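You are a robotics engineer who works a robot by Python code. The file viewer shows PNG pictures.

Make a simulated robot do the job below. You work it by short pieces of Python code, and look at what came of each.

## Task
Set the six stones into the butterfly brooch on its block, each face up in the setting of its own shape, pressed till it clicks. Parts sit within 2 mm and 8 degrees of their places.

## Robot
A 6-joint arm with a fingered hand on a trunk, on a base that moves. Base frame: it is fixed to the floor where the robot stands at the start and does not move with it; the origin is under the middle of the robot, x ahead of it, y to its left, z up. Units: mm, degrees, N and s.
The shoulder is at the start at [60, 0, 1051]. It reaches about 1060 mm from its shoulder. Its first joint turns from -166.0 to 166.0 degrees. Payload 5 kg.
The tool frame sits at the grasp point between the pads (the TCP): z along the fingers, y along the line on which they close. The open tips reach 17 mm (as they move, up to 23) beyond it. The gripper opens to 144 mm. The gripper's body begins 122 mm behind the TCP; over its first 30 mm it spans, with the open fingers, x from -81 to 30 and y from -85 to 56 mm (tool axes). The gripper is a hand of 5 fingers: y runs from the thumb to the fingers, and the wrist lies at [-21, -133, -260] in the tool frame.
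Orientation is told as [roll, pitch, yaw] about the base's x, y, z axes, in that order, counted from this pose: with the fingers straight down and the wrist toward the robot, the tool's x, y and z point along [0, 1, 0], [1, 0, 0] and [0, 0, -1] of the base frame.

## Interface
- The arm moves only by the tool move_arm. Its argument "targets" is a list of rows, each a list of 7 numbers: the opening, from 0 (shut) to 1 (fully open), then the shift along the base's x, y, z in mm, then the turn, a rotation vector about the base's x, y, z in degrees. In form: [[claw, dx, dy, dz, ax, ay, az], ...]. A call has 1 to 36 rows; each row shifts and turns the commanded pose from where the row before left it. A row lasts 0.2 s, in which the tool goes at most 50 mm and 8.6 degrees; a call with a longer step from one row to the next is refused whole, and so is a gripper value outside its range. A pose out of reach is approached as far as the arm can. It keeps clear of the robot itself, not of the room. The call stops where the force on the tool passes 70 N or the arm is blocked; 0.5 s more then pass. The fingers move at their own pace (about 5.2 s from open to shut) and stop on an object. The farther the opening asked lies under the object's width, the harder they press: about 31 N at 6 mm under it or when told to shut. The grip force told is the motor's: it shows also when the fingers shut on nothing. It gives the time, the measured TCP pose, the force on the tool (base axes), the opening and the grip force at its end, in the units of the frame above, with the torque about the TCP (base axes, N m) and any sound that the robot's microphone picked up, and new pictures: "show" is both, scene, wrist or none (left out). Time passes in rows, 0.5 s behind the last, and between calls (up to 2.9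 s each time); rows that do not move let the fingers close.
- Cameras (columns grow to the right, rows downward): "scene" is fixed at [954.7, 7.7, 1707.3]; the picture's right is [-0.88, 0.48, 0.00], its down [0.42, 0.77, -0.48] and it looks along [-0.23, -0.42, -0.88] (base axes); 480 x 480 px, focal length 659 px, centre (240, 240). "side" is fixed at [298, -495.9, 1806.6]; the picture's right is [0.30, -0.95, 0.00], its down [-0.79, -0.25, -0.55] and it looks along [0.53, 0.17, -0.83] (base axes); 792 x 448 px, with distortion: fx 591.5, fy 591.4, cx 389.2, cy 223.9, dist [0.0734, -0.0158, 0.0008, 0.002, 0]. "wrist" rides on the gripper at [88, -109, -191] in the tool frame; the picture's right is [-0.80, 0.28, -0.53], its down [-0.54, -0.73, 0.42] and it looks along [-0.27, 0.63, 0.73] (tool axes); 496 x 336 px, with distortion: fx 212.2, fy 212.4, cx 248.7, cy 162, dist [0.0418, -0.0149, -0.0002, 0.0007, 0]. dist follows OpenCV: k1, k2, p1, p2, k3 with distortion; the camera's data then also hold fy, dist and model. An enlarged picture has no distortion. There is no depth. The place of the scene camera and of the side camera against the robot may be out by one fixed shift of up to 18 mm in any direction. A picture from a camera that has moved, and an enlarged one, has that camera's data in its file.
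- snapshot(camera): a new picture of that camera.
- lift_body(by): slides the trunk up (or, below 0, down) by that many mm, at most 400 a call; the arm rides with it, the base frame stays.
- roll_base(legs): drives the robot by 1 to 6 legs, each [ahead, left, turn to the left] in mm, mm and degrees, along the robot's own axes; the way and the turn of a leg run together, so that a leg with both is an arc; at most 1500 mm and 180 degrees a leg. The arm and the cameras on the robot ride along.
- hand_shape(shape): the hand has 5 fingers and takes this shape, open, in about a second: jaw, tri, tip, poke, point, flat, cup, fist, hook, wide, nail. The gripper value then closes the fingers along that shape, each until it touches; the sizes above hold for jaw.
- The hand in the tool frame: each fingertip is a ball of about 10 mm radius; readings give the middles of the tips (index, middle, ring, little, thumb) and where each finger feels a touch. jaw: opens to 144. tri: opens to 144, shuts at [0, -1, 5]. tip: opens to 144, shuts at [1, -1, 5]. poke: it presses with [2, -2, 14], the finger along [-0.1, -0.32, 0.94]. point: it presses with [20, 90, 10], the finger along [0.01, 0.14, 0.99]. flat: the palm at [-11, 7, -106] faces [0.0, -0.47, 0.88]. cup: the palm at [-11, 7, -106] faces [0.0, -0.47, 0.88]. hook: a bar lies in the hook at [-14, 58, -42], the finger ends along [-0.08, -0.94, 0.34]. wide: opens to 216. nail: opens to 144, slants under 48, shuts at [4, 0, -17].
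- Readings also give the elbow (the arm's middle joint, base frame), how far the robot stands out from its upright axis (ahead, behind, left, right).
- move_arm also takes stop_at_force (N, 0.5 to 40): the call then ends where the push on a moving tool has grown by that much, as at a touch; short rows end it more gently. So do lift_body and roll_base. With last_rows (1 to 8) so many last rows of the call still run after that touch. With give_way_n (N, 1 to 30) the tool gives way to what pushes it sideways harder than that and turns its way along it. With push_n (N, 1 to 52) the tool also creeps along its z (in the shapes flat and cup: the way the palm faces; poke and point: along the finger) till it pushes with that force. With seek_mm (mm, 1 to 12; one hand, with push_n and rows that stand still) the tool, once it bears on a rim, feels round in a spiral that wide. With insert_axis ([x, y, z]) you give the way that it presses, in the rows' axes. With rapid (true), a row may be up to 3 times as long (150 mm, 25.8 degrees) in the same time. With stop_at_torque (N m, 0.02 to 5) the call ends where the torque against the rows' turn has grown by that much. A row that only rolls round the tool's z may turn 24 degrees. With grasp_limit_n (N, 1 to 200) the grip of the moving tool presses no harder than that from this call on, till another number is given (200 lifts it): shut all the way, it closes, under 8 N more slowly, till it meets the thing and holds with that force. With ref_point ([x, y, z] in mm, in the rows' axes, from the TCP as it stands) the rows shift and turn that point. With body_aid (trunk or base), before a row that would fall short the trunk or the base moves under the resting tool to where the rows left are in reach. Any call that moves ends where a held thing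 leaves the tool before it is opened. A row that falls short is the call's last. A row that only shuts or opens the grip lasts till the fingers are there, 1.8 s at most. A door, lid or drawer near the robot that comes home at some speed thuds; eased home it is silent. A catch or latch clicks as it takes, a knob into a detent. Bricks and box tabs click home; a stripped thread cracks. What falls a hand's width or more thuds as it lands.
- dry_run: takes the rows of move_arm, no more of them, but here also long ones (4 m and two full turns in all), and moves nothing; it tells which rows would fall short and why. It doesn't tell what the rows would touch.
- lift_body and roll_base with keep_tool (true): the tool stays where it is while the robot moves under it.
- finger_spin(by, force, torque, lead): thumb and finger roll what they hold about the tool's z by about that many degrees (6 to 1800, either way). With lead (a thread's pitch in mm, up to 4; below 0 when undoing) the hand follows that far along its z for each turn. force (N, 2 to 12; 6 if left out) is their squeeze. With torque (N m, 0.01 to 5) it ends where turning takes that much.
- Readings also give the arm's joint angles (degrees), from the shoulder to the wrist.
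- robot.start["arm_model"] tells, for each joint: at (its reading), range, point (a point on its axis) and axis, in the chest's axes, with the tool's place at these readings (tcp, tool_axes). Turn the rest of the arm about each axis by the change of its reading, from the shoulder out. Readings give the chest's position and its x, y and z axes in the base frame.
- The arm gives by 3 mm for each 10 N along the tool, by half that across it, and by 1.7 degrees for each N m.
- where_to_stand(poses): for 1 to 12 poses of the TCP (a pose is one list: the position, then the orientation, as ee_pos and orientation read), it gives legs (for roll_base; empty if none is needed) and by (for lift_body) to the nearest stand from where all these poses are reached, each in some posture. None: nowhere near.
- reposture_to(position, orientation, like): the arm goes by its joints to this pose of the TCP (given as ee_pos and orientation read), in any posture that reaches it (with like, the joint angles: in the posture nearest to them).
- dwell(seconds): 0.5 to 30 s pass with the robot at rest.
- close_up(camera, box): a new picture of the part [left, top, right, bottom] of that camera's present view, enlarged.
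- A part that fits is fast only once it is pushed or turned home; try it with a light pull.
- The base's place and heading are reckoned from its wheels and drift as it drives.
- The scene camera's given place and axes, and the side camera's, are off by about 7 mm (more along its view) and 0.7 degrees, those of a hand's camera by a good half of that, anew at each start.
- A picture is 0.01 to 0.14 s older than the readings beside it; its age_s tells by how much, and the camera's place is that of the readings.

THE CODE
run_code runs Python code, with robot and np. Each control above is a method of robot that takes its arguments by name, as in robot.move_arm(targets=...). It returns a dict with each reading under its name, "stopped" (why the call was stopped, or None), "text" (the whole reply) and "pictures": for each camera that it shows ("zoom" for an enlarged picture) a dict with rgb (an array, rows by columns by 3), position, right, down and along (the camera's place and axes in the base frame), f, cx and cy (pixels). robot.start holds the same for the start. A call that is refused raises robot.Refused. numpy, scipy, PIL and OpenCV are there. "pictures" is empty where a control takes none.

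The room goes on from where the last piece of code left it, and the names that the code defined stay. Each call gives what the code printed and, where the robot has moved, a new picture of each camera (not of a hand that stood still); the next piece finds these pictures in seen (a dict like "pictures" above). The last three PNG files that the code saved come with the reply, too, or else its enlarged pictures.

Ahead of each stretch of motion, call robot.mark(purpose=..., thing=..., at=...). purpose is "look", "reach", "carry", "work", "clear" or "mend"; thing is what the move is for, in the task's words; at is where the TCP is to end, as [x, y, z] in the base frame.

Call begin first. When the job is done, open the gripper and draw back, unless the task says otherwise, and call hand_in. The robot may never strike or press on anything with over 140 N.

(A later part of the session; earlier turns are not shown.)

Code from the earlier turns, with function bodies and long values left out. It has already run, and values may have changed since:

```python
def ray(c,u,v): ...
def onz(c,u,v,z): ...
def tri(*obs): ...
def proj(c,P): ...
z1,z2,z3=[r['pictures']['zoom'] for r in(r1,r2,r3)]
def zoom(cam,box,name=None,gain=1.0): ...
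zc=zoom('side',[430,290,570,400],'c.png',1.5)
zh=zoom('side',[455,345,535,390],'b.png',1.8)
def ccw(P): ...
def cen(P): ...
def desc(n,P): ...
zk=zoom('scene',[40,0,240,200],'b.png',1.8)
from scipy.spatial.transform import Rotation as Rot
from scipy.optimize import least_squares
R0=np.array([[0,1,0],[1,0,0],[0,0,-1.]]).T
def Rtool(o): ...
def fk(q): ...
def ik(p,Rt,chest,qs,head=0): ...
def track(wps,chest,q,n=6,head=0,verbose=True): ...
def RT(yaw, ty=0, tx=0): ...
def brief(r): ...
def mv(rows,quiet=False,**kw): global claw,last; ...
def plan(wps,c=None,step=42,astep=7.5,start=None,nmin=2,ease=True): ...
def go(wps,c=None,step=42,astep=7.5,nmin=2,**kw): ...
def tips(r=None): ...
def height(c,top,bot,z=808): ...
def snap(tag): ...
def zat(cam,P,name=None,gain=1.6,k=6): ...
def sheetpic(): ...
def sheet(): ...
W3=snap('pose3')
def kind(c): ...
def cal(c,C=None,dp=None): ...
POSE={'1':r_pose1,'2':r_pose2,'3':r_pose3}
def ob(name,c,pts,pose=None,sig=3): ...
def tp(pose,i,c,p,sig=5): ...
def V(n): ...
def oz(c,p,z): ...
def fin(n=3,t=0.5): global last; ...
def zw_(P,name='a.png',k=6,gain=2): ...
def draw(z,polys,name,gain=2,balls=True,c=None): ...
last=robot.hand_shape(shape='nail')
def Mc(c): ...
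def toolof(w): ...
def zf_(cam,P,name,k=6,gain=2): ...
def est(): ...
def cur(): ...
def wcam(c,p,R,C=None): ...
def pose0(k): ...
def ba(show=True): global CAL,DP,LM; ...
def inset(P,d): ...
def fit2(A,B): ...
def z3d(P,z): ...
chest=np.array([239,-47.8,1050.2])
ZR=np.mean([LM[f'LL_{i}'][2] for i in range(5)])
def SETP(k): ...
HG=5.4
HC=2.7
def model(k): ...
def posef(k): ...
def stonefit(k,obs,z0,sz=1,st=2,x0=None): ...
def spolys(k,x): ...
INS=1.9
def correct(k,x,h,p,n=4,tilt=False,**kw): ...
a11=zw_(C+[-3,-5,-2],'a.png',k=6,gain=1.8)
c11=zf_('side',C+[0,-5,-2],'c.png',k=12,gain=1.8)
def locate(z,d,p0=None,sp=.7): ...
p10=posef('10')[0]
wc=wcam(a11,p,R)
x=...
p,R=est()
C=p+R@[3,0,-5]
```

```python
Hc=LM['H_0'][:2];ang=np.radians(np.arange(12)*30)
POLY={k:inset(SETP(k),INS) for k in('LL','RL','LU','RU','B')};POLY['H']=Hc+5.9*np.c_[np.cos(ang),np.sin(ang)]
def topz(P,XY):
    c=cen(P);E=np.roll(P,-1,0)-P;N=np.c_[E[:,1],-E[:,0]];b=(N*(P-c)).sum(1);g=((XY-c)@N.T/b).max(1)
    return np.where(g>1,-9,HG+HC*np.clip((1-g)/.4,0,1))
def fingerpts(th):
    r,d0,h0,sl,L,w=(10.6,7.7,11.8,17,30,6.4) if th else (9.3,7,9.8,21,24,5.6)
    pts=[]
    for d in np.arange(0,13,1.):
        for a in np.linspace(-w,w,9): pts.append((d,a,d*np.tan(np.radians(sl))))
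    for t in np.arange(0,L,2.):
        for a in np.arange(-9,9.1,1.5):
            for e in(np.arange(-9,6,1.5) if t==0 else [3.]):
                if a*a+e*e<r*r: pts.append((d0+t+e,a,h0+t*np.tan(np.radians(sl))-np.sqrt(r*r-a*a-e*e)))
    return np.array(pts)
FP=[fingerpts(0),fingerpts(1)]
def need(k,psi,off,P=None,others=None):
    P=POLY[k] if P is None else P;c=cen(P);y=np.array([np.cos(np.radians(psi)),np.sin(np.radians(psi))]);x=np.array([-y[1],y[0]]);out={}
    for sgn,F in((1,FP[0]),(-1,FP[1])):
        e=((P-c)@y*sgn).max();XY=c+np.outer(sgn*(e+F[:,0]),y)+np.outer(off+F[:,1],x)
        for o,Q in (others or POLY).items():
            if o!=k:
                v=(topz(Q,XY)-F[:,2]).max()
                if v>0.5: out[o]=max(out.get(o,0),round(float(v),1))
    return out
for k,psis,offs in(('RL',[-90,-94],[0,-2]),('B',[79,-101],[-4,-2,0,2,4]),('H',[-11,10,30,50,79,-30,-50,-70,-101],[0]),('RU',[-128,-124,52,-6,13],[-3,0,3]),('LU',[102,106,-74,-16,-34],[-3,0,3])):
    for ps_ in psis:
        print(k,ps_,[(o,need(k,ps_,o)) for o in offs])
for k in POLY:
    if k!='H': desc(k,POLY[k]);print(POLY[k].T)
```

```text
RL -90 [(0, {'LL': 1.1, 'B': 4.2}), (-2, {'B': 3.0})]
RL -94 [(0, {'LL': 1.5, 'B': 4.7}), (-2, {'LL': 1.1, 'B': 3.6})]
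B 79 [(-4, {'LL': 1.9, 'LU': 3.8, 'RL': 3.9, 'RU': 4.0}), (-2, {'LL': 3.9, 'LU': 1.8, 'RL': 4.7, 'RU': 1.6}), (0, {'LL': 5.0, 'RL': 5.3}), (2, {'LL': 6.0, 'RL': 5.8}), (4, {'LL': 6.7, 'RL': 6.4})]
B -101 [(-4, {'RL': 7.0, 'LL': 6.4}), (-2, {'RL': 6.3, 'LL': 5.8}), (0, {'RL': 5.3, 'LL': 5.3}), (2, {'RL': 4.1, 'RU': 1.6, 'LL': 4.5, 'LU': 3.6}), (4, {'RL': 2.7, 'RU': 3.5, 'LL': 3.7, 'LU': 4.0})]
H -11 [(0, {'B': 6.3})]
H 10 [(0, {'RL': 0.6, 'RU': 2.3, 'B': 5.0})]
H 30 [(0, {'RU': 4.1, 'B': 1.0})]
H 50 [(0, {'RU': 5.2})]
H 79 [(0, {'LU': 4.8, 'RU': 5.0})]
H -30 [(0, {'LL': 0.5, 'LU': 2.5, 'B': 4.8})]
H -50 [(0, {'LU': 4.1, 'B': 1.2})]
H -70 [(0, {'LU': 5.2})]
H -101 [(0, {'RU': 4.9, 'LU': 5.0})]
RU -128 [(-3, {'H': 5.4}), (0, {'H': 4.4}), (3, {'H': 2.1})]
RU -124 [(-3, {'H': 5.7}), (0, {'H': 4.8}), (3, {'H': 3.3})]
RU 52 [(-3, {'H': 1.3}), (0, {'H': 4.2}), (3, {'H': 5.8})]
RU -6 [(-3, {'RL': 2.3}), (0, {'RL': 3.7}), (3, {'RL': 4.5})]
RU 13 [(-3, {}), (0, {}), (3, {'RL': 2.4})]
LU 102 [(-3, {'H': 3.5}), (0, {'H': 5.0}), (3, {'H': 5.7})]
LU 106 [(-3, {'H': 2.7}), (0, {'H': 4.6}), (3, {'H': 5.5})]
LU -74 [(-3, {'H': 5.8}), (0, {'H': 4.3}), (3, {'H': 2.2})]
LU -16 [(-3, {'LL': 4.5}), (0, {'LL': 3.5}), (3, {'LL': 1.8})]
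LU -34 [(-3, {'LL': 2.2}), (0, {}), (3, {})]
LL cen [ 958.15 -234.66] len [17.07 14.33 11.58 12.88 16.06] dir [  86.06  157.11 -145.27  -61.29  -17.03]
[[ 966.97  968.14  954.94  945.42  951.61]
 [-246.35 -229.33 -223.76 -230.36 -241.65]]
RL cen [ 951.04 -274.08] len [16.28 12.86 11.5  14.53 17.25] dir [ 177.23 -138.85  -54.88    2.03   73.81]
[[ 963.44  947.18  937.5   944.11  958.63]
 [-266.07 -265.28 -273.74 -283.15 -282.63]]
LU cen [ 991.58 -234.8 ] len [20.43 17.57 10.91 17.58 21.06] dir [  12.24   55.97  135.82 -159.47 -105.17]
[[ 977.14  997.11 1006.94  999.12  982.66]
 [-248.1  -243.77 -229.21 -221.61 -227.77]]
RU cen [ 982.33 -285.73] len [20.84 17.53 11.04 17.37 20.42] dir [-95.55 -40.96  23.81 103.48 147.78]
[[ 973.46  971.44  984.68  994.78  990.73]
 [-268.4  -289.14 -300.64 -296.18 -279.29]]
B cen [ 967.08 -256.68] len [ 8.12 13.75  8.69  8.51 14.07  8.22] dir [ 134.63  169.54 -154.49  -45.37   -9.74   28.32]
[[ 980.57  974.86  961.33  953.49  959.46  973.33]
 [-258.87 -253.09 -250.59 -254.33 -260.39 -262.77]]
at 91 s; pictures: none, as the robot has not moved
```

```python
c3=wcam(W3,*posef('3'))
print('sill corners',tri((cal(zk),343/2,549/2),(c3,263,46)),tri((cal(zk),333/2,487/2),(c3,271.5,34),(cal(z3),576,216)))
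for zz_ in(925,935): print(zz_,oz(zk,(333,487),zz_),oz(zk,(955,190),zz_),oz(zc,(1378,70),zz_-10),oz(zc,(1338,890),zz_-10))
G=np.array([oz(zh,p,810.7) for p in [(991,294),(1093,293),(1229,376),(1276,466),(1173,469),(1036,384)]]);gc=G.mean(0);print(gc)
ZF=805.3;NC=np.array([3.4,-0.7,-6.0])
def tcp(xy,h,R,zf=ZF): return np.r_[xy[:2],zf+h]-R@NC
def u2(a): return np.array([np.cos(np.radians(a)),np.sin(np.radians(a))])
robot.mark(purpose='clear',thing='purple stone (left lower wing)',at=[961,-236,850])
c=17/144
mv([[c,0,0,-1,0,0,0],[c,0,0,0,0,0,0],[c,0,0,5,0,0,0],[c,0,0,14,0,0,0]])
Rg=RT(-17,12,9);gxy=gc[:2]+3.5*u2(73)+2.5*u2(-17);P=tcp(gxy,3,Rg);print(P)
robot.mark(purpose='reach',thing='green stone (body)',at=list(P))
wps=[([900,-300,885],RT(35,4,3)),([740,-505,865],RT(-12,11,8)),(P+[0,12,30],Rg)]
print(robot.dry_run(targets=plan(wps))['text'])
go(wps,c=13/144)
POSE['15']=last
a15=zw_(gc,'a.png',k=4,gain=2);c15=zf_('side',[700,-630,930],'b.png',k=3,gain=1.3);b15=zf_('scene',[970,-257,832],'c.png',k=6,gain=2)
```

```text
sill corners (array([ 813.3, -644.7,  906.2]), [0.1, 0.1]) (array([ 811.2, -646.9,  927.6]), [3.4, 1.9, 3.0])
925 [ 810.04 -653.55  925.  ] [ 576.51 -677.23  925.  ] [ 802.2  -644.43  915.  ] [ 631.59 -661.77  915.  ]
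935 [ 811.91 -645.09  935.  ] [ 581.37 -668.47  935.  ] [ 796.48 -642.76  925.  ] [ 627.78 -659.9   925.  ]
[ 704.19 -581.34  810.7 ]
{'stopped': None, 'ee_pos': [962.0, -235.4, 848.1], 'orientation': [-0.2, 0.3, 65.5], 'wrist_force': [-0.1, 0.1, -0.6], 'gripper_width': 17.6, 'gripper_force': 0.1, 'joint angles': [27.0, 53.4, 0.0, 59.1, 13.2, 87.1, -131.4]} tips [4.0, 18.5, -16.8] [2.9, -20.4, -18.0]
[ 706.03 -583.03  803.1 ]
every row is in reach
fingertips at the last pose, as now bent (base frame): [[726.0, -571.0, 844.0], [710.0, -570.0, 904.0], [703.0, -590.0, 922.0], [697.0, -602.0, 932.0], [690.0, -559.0, 852.0]]
{'stopped': None, 'ee_pos': [702.8, -571.8, 832.4], 'orientation': [-11.7, 8.7, -18.8], 'wrist_force': [-0.4, -0.2, 0.8], 'gripper_width': 12.4, 'gripper_force': 0.1, 'joint angles': [54.9, 31.7, 0.0, 96.3, 14.1, 28.0, -65.2]} tips [5.1, 16.9, -15.1] [3.0, -17.0, -17.7]
at 96 s; pictures: scene, wrist, side, a.png, b.png, c.png
```

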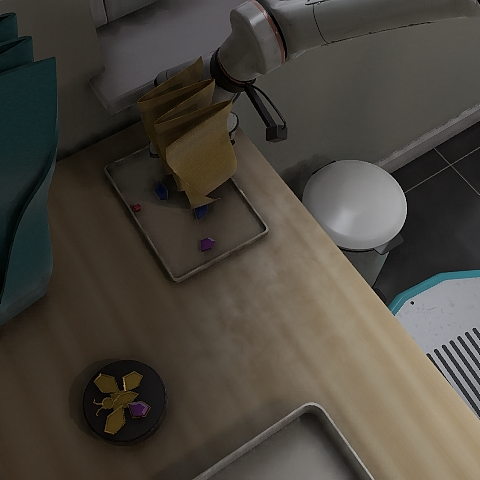

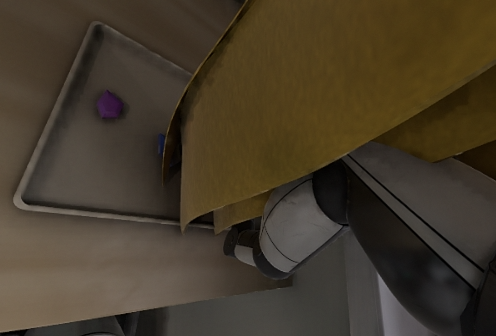

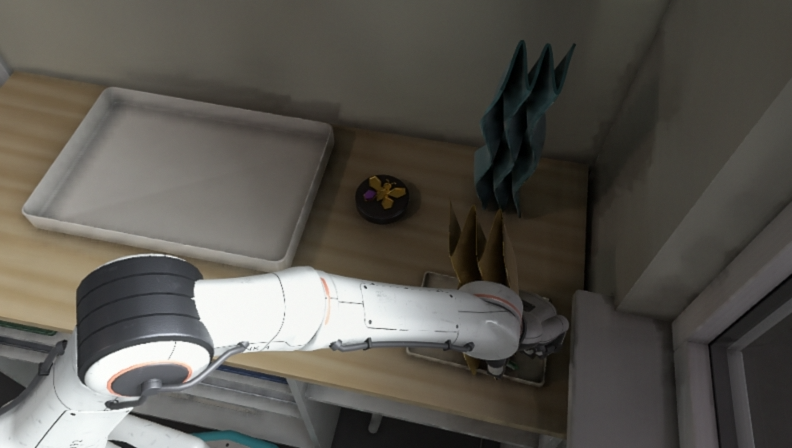

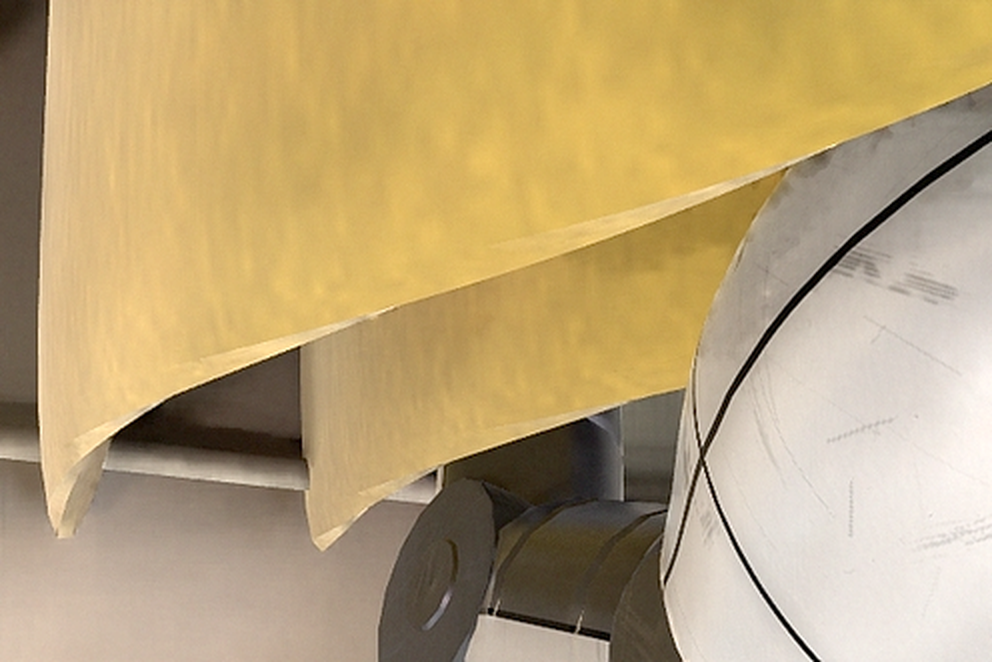

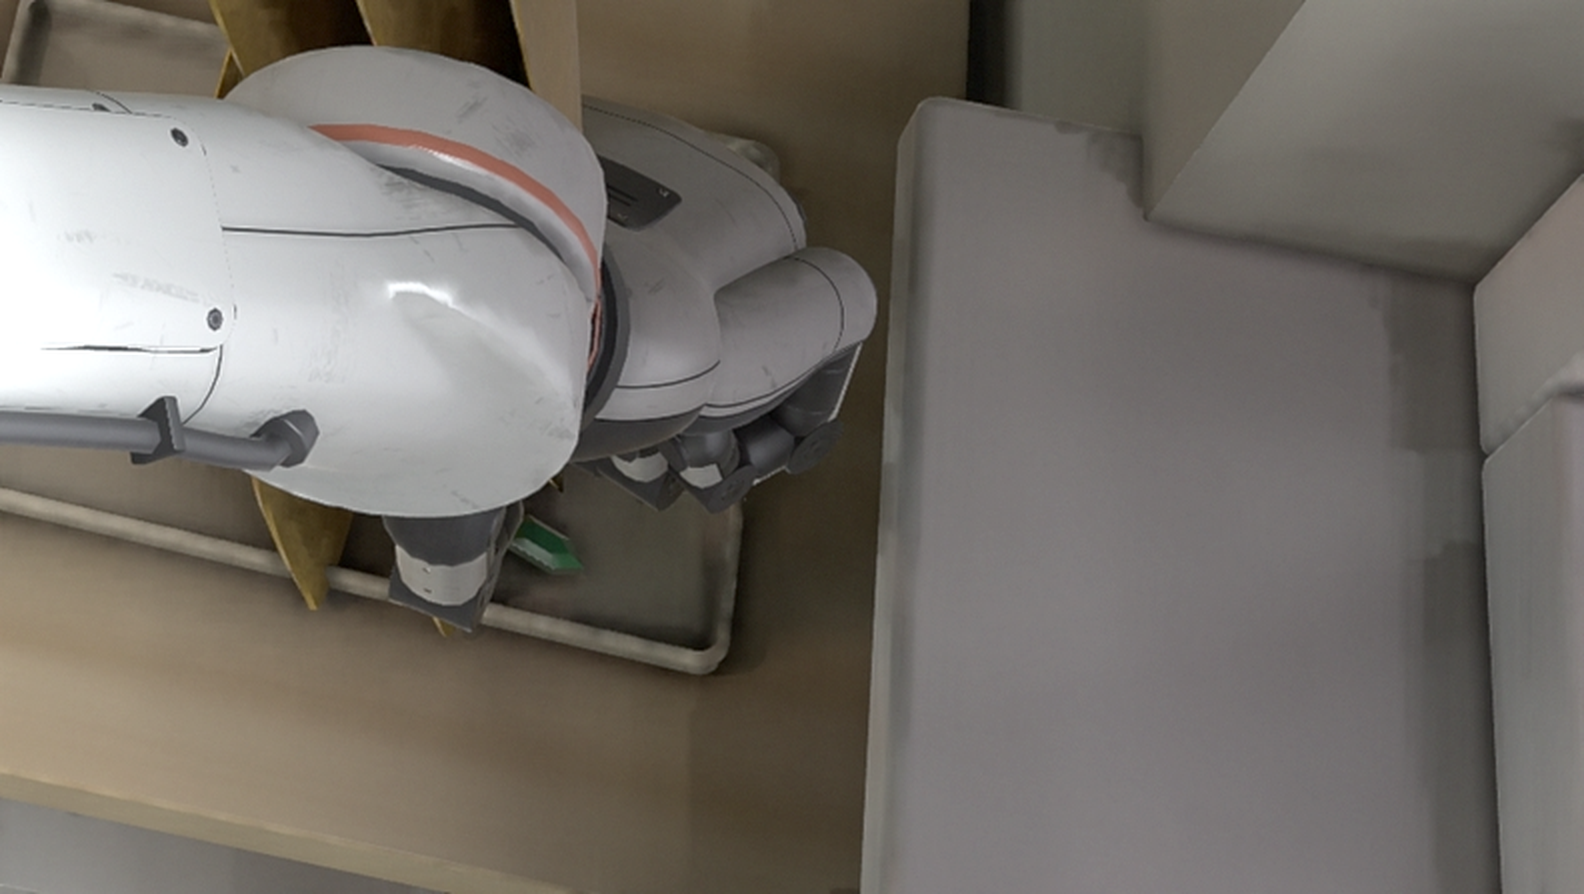

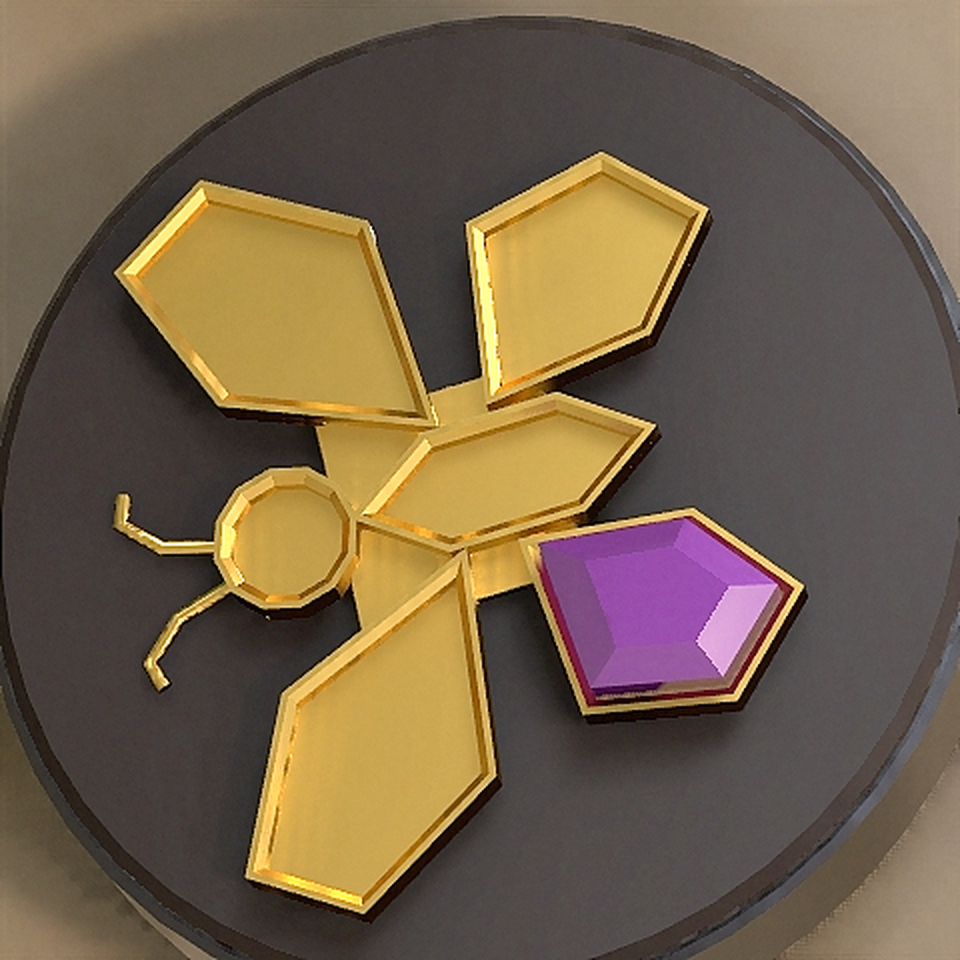

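```python
x=stonefit('LL',[(cal(b15),dict(t0=(540,543),t1=(592,684),t2=(728,674),t3=(782,578),t4=(689,517)))],ZR-1.5,sz=.5)
p,R=est();print(p,last['ee_pos'])
kn=p+R@[-82,15,-112];print('knuckle',kn,oz(c15,(878,300),kn[2]),'sill',oz(c15,(888,300),908),oz(c15,(888,300),925))
a15=zw_(V('p2').mean(0),'a.png',k=6,gain=2.5);draw(a15,[V('p2')],'a.png',c=wcam(a15,p,R),balls=False,gain=2.5)
c15b=zf_('side',gc,'b.png',k=10,gain=2.2);draw(c15b,[G],'b.png',gain=2.2)
```

```text
stone [ 957.89 -234.73  830.11    0.62   -0.6     0.23] off [-0.26 -0.07] height over rim -1.48 rms 0.51 sd [0.21 0.25 0.5  1.67 1.79 0.63]
[ 702.9  -571.21  831.99] [702.8, -571.8, 832.4]
knuckle [ 716.39 -636.69  954.56] [ 734.81 -638.8   954.56] sill [ 759.85 -649.25  908.  ] [ 750.99 -646.33  925.  ]
at 96 s; pictures: a.png, b.png
```

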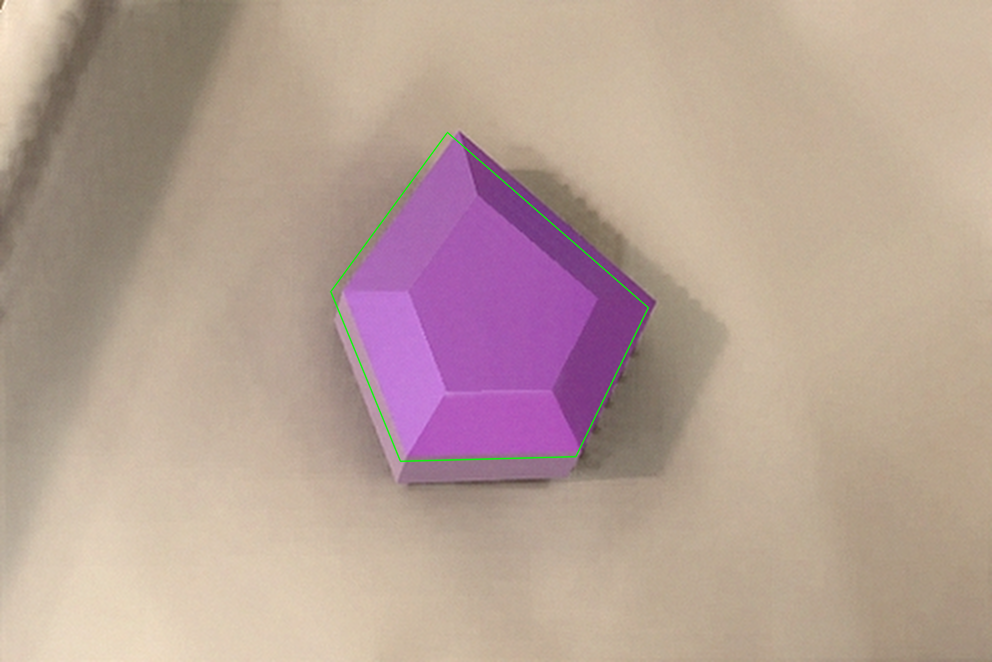

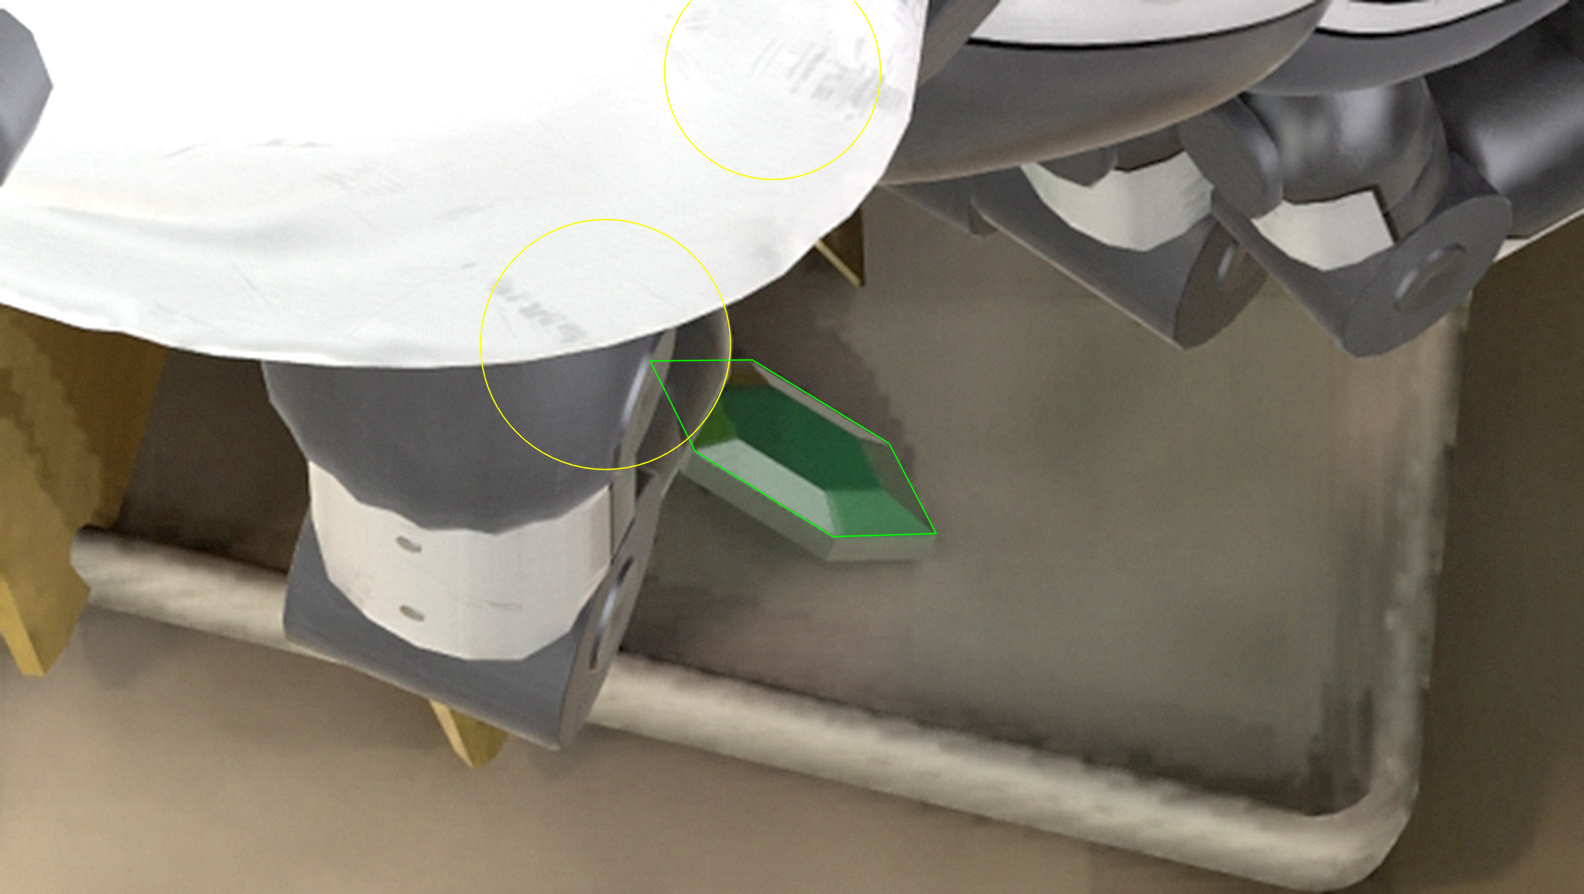

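```python
p,R=locate(a15,dict(p2_0=(458,130),p2_1=(342,291),p2_2=(405,460),p2_3=(581,455),p2_4=(656,302)),sp=1.)
def gof(start,wps,c=None,step=42,astep=7.5,nmin=2,**kw):
    return mv(plan(wps,c,step,astep,start=start,nmin=nmin),**kw)
Rg=RT(-17,18,7);gxy=gc[:2]+1.5*u2(73)+2.4*u2(-17);NC=np.array([3.7,-0.3,-6.0]);P=tcp(gxy,4.2,Rg)
Rg=Rot.from_rotvec(np.r_[u2(73),0]*np.radians(7)).as_matrix()@RT(-17,18);P=tcp(gxy,4.2,Rg);print(P,Rg)
gof((p,R),[(P+[0,1,12],Rg),(P,Rg)],step=4.5,astep=3,stop_at_force=2.5)
print(est()[0])
c16=zf_('side',[700,-610,900],'b.png',k=4,gain=1.8)
```

```text
tool [ 702.64 -570.88  831.91] shift [-0.26  0.33 -0.08  0.    0.02  0.05] res [-2.59  0.45 -2.9  -1.75  3.41 -1.29  2.27 -0.7  -0.37  3.58]
[ 705.11 -585.67  804.93] [[ 0.24  0.95 -0.2 ]
 [ 0.92 -0.29 -0.26]
 [-0.31 -0.12 -0.94]]
{'stopped': None, 'ee_pos': [706.3, -586.5, 804.9], 'orientation': [-18.1, 7.0, -17.0], 'wrist_force': [0.0, -0.1, -0.4], 'gripper_width': 12.4, 'gripper_force': 0.1, 'joint angles': [54.1, 33.7, 0.0, 98.9, 20.0, 17.1, -70.0]} tips [5.1, 16.9, -15.1] [3.0, -17.0, -17.7]
[ 706.52 -585.24  805.3 ]
at 98 s; pictures: scene, wrist, side, b.png
```

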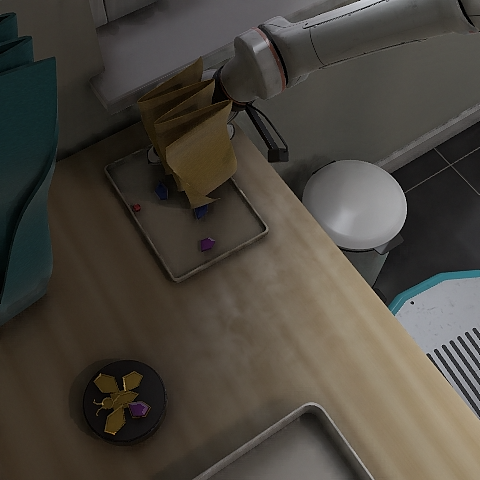

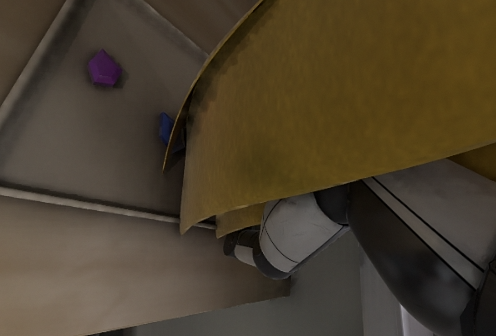

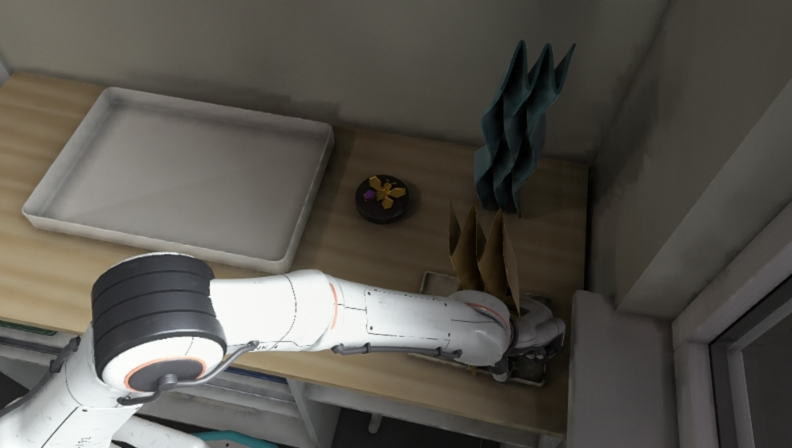

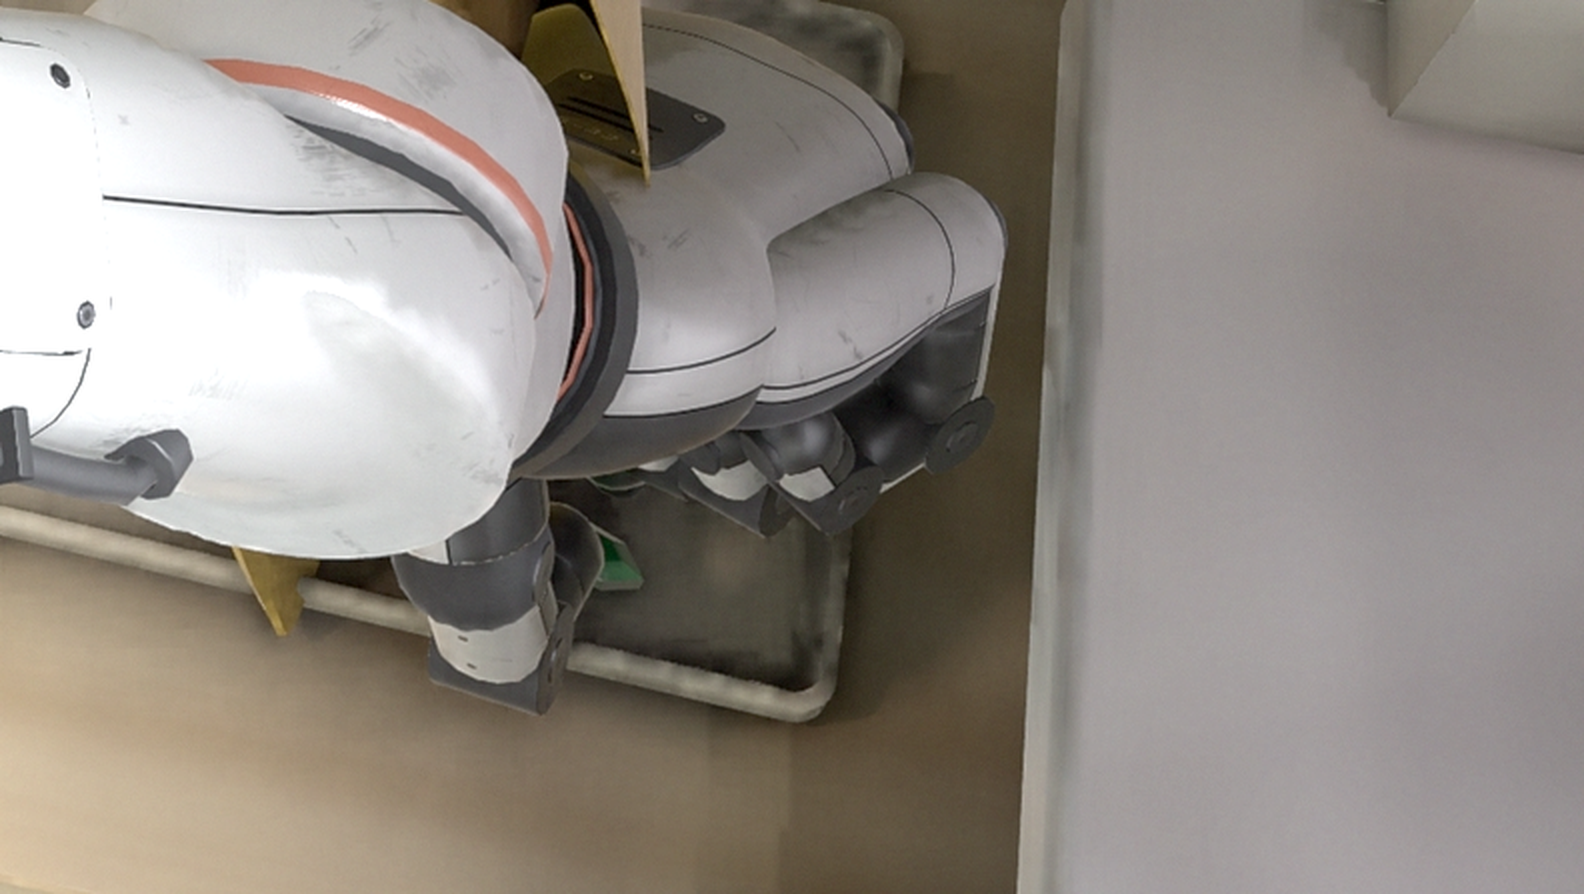

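```python
R1=Rot.from_rotvec(np.r_[u2(73),0]*np.radians(1.5)).as_matrix()@RT(-17,18);P1=tcp(gxy+4.5*u2(-17),2.8,R1)
rows=plan([(P1,R1)],start=(P,Rg),nmin=3,astep=2)
rows[-1][0]=0
mv(rows+[[0]*7]*3,stop_at_force=4,grasp_limit_n=5)
print(est()[0],P1)
c17=zf_('side',gc+[8,0,0],'b.png',k=10,gain=2.2)
```

```text
{'stopped': None, 'ee_pos': [711.0, -588.2, 804.2], 'orientation': [-18.3, 1.3, -16.9], 'wrist_force': [0.0, 0.6, 0.9], 'gripper_width': 2.0, 'gripper_force': 4.7, 'joint angles': [55.4, 33.0, 0.0, 102.5, 54.9, 13.0, -102.2]} tips [4.5, 8.5, -14.4] [3.8, -16.8, -16.9]
   > mean force: [0.35, -0.06, 0.45]
   > touch: [[-1.1, 1.7, -6.7], -, -, -, [-2.0, -8.4, -7.3]]
[ 711.39 -588.01  804.19] [ 709.83 -587.11  803.53]
at 100 s; pictures: scene, wrist, side, b.png
```

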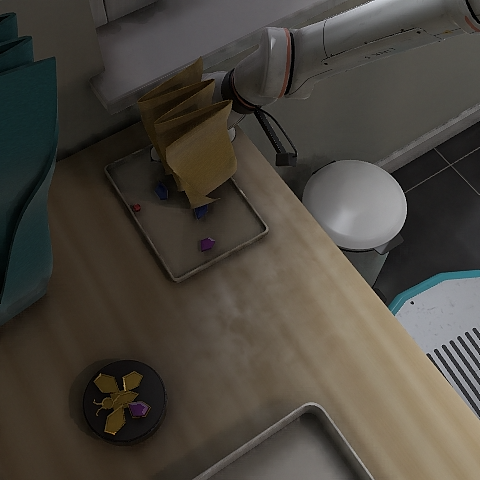

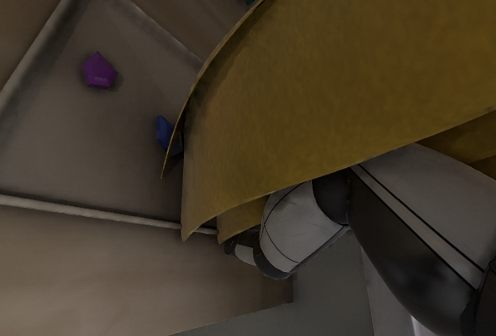

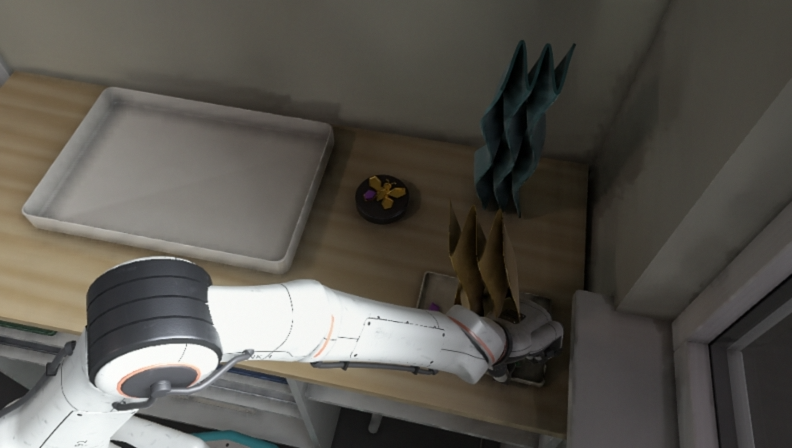

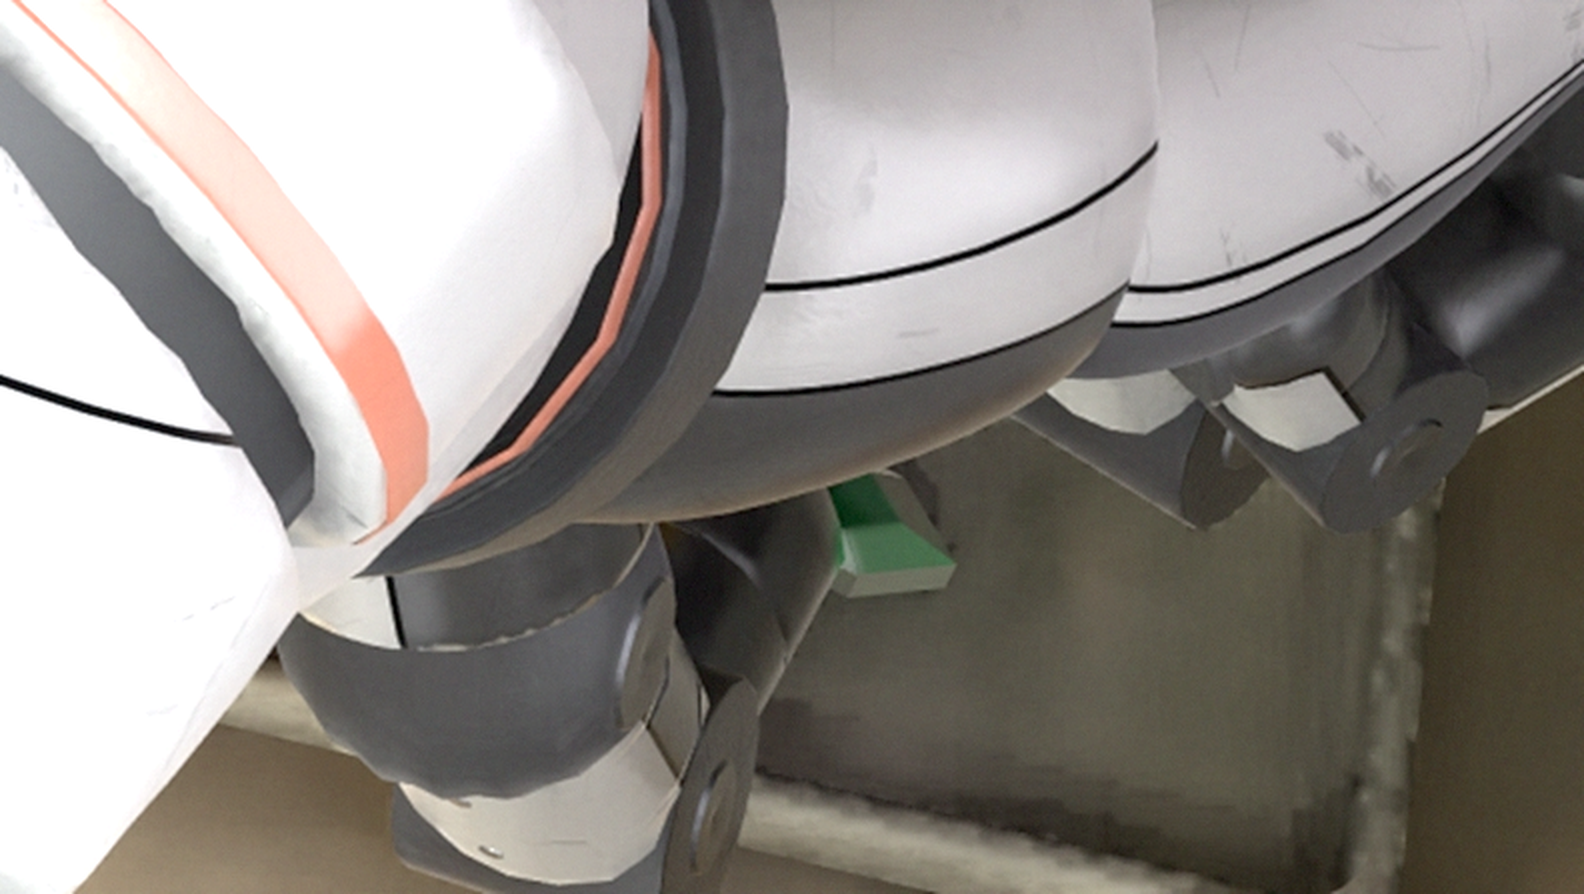

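```python
pg,Rgr=est();pg=(pg+P1)/2
x=stonefit('B',[(cal(c17),dict(t3=(954,565),b3=(946,589),t2=(858,574),b2=(849,597)))],ZF,sz=.3,x0=np.r_[708,-583,ZF,0,0,84])
Rs=Rot.from_euler('z',x[5],degrees=True).as_matrix();SH=(Rgr.T@(x[:3]-pg),Rgr.T@Rs);print(SH[0])
def place_pose(k,SH,h):
    R=SH[1].T;return np.r_[model(k)[1],ZR+h]-R@SH[0],R
def sim(rows,start=None):
    p,R=start or est();q=np.array(last['joint angles']);out=[]
    for w in rows:
        p=p+w[1:4];R=Rot.from_rotvec(np.radians(w[4:])).as_matrix()@R;q,e=ik(p,R,chest,q,0.2);out.append(np.r_[q,e])
    out=np.array(out);print('rows',len(rows),'max step',np.abs(np.diff(np.r_[[np.r_[last['joint angles'],0]],out],axis=0)).max(0).round(0),'min j5',np.abs(out[:,5]).min().round(0),'end',out[-1].round(0));return out
PB,RB=place_pose('B',SH,11);print(PB,Rot.from_matrix(RB@R0.T).as_euler('xyz',degrees=True))
wps=[(pg+[0,3,22],Rgr),([725,-545,875],RT(-24,10,10)),([830,-400,900],RT(-60,8,8)),(PB+[-12,-12,18],RB),(PB,RB)]
rows=plan(wps,c=0,step=35,astep=6.5);o=sim(rows);print(o[:,4:7].round(0).T);print(robot.dry_run(targets=rows)['text'])
```

```text
stone [ 708.82 -583.44  805.3    -0.84    0.57   87.32] off [-258.26 -326.76] height over rim -26.3 rms 0.37 sd [0.34 0.18 0.3  1.45 1.55 1.54]
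[ 2.82 -2.95 -2.36]
[ 963.04 -258.67  841.16] [ -18.14    1.28 -104.36]
rows 16 max step [ 5. 10.  0. 16. 31. 15. 33.  0.] min j5 14.0 end [  8.  73.   0.  25. -79. 127.  44.   0.]
[[ 47.  16.   1.  -9. -20. -31. -39. -45. -51. -55. -59. -63. -67. -73. -78. -79.]
 [ 14.  22.  32.  32.  33.  37.  42.  48.  57.  67.  78.  89. 101. 116. 125. 127.]
 [-95. -61. -45. -28.  -8.  10.  25.  37.  45.  51.  54.  56.  55.  50.  46.  44.]]
every row is in reach
fingertips at the last pose, as now bent (base frame): [[969.0, -269.0, 853.0], [974.0, -258.0, 912.0], [957.0, -250.0, 930.0], [945.0, -245.0, 943.0], [975.0, -244.0, 856.0]]
at 100 s; pictures: scene, wrist, side
```

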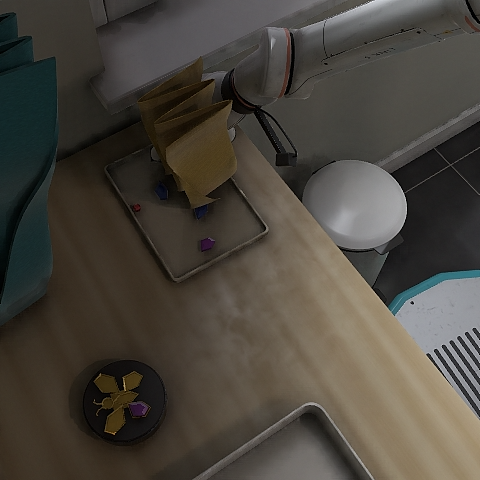

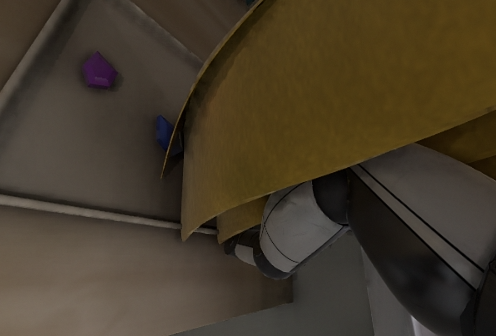

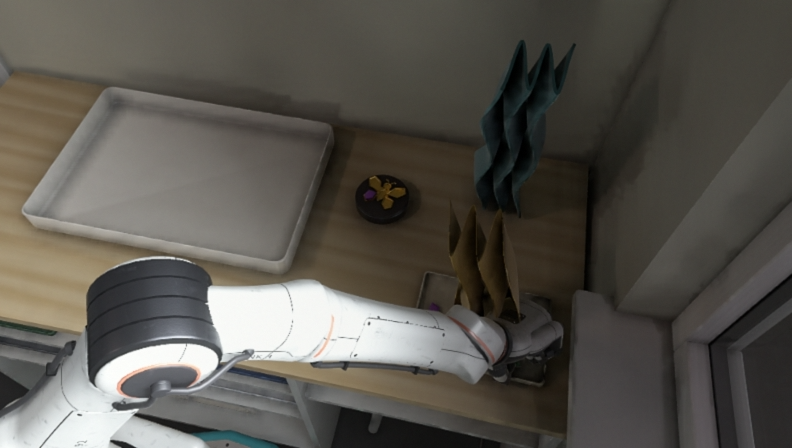

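```python
robot.mark(purpose='carry',thing='green stone (body)',at=[963,-259,829])
gof((pg,Rgr),wps,c=0,step=28,astep=4.5)
POSE['18']=last;p,R=est();C=p+R@SH[0];print(p)
a18=zw_(C+[0,0,-5],'a.png',k=4.5,gain=1.8);b18=zf_('scene',C+[0,0,-5],'b.png',k=6,gain=2.2);c18=zf_('side',C+[0,0,-5],'c.png',k=8,gain=1.8)
```

```text
{'stopped': None, 'ee_pos': [963.2, -258.9, 840.3], 'orientation': [-18.6, 1.6, -104.4], 'wrist_force': [0.0, -0.4, 0.3], 'gripper_width': 0.4, 'gripper_force': 5.5, 'joint angles': [8.1, 74.2, 0.0, 22.7, -80.5, 129.0, 41.8]} tips [5.5, 8.4, -15.3] [4.3, -17.6, -17.4]
   > touch: [[-0.3, 0.9, -6.8], -, -, -, [-2.0, -8.7, -5.8]]
[ 962.55 -258.91  840.54]
at 105 s; pictures: scene, wrist, side, a.png, b.png, c.png
```

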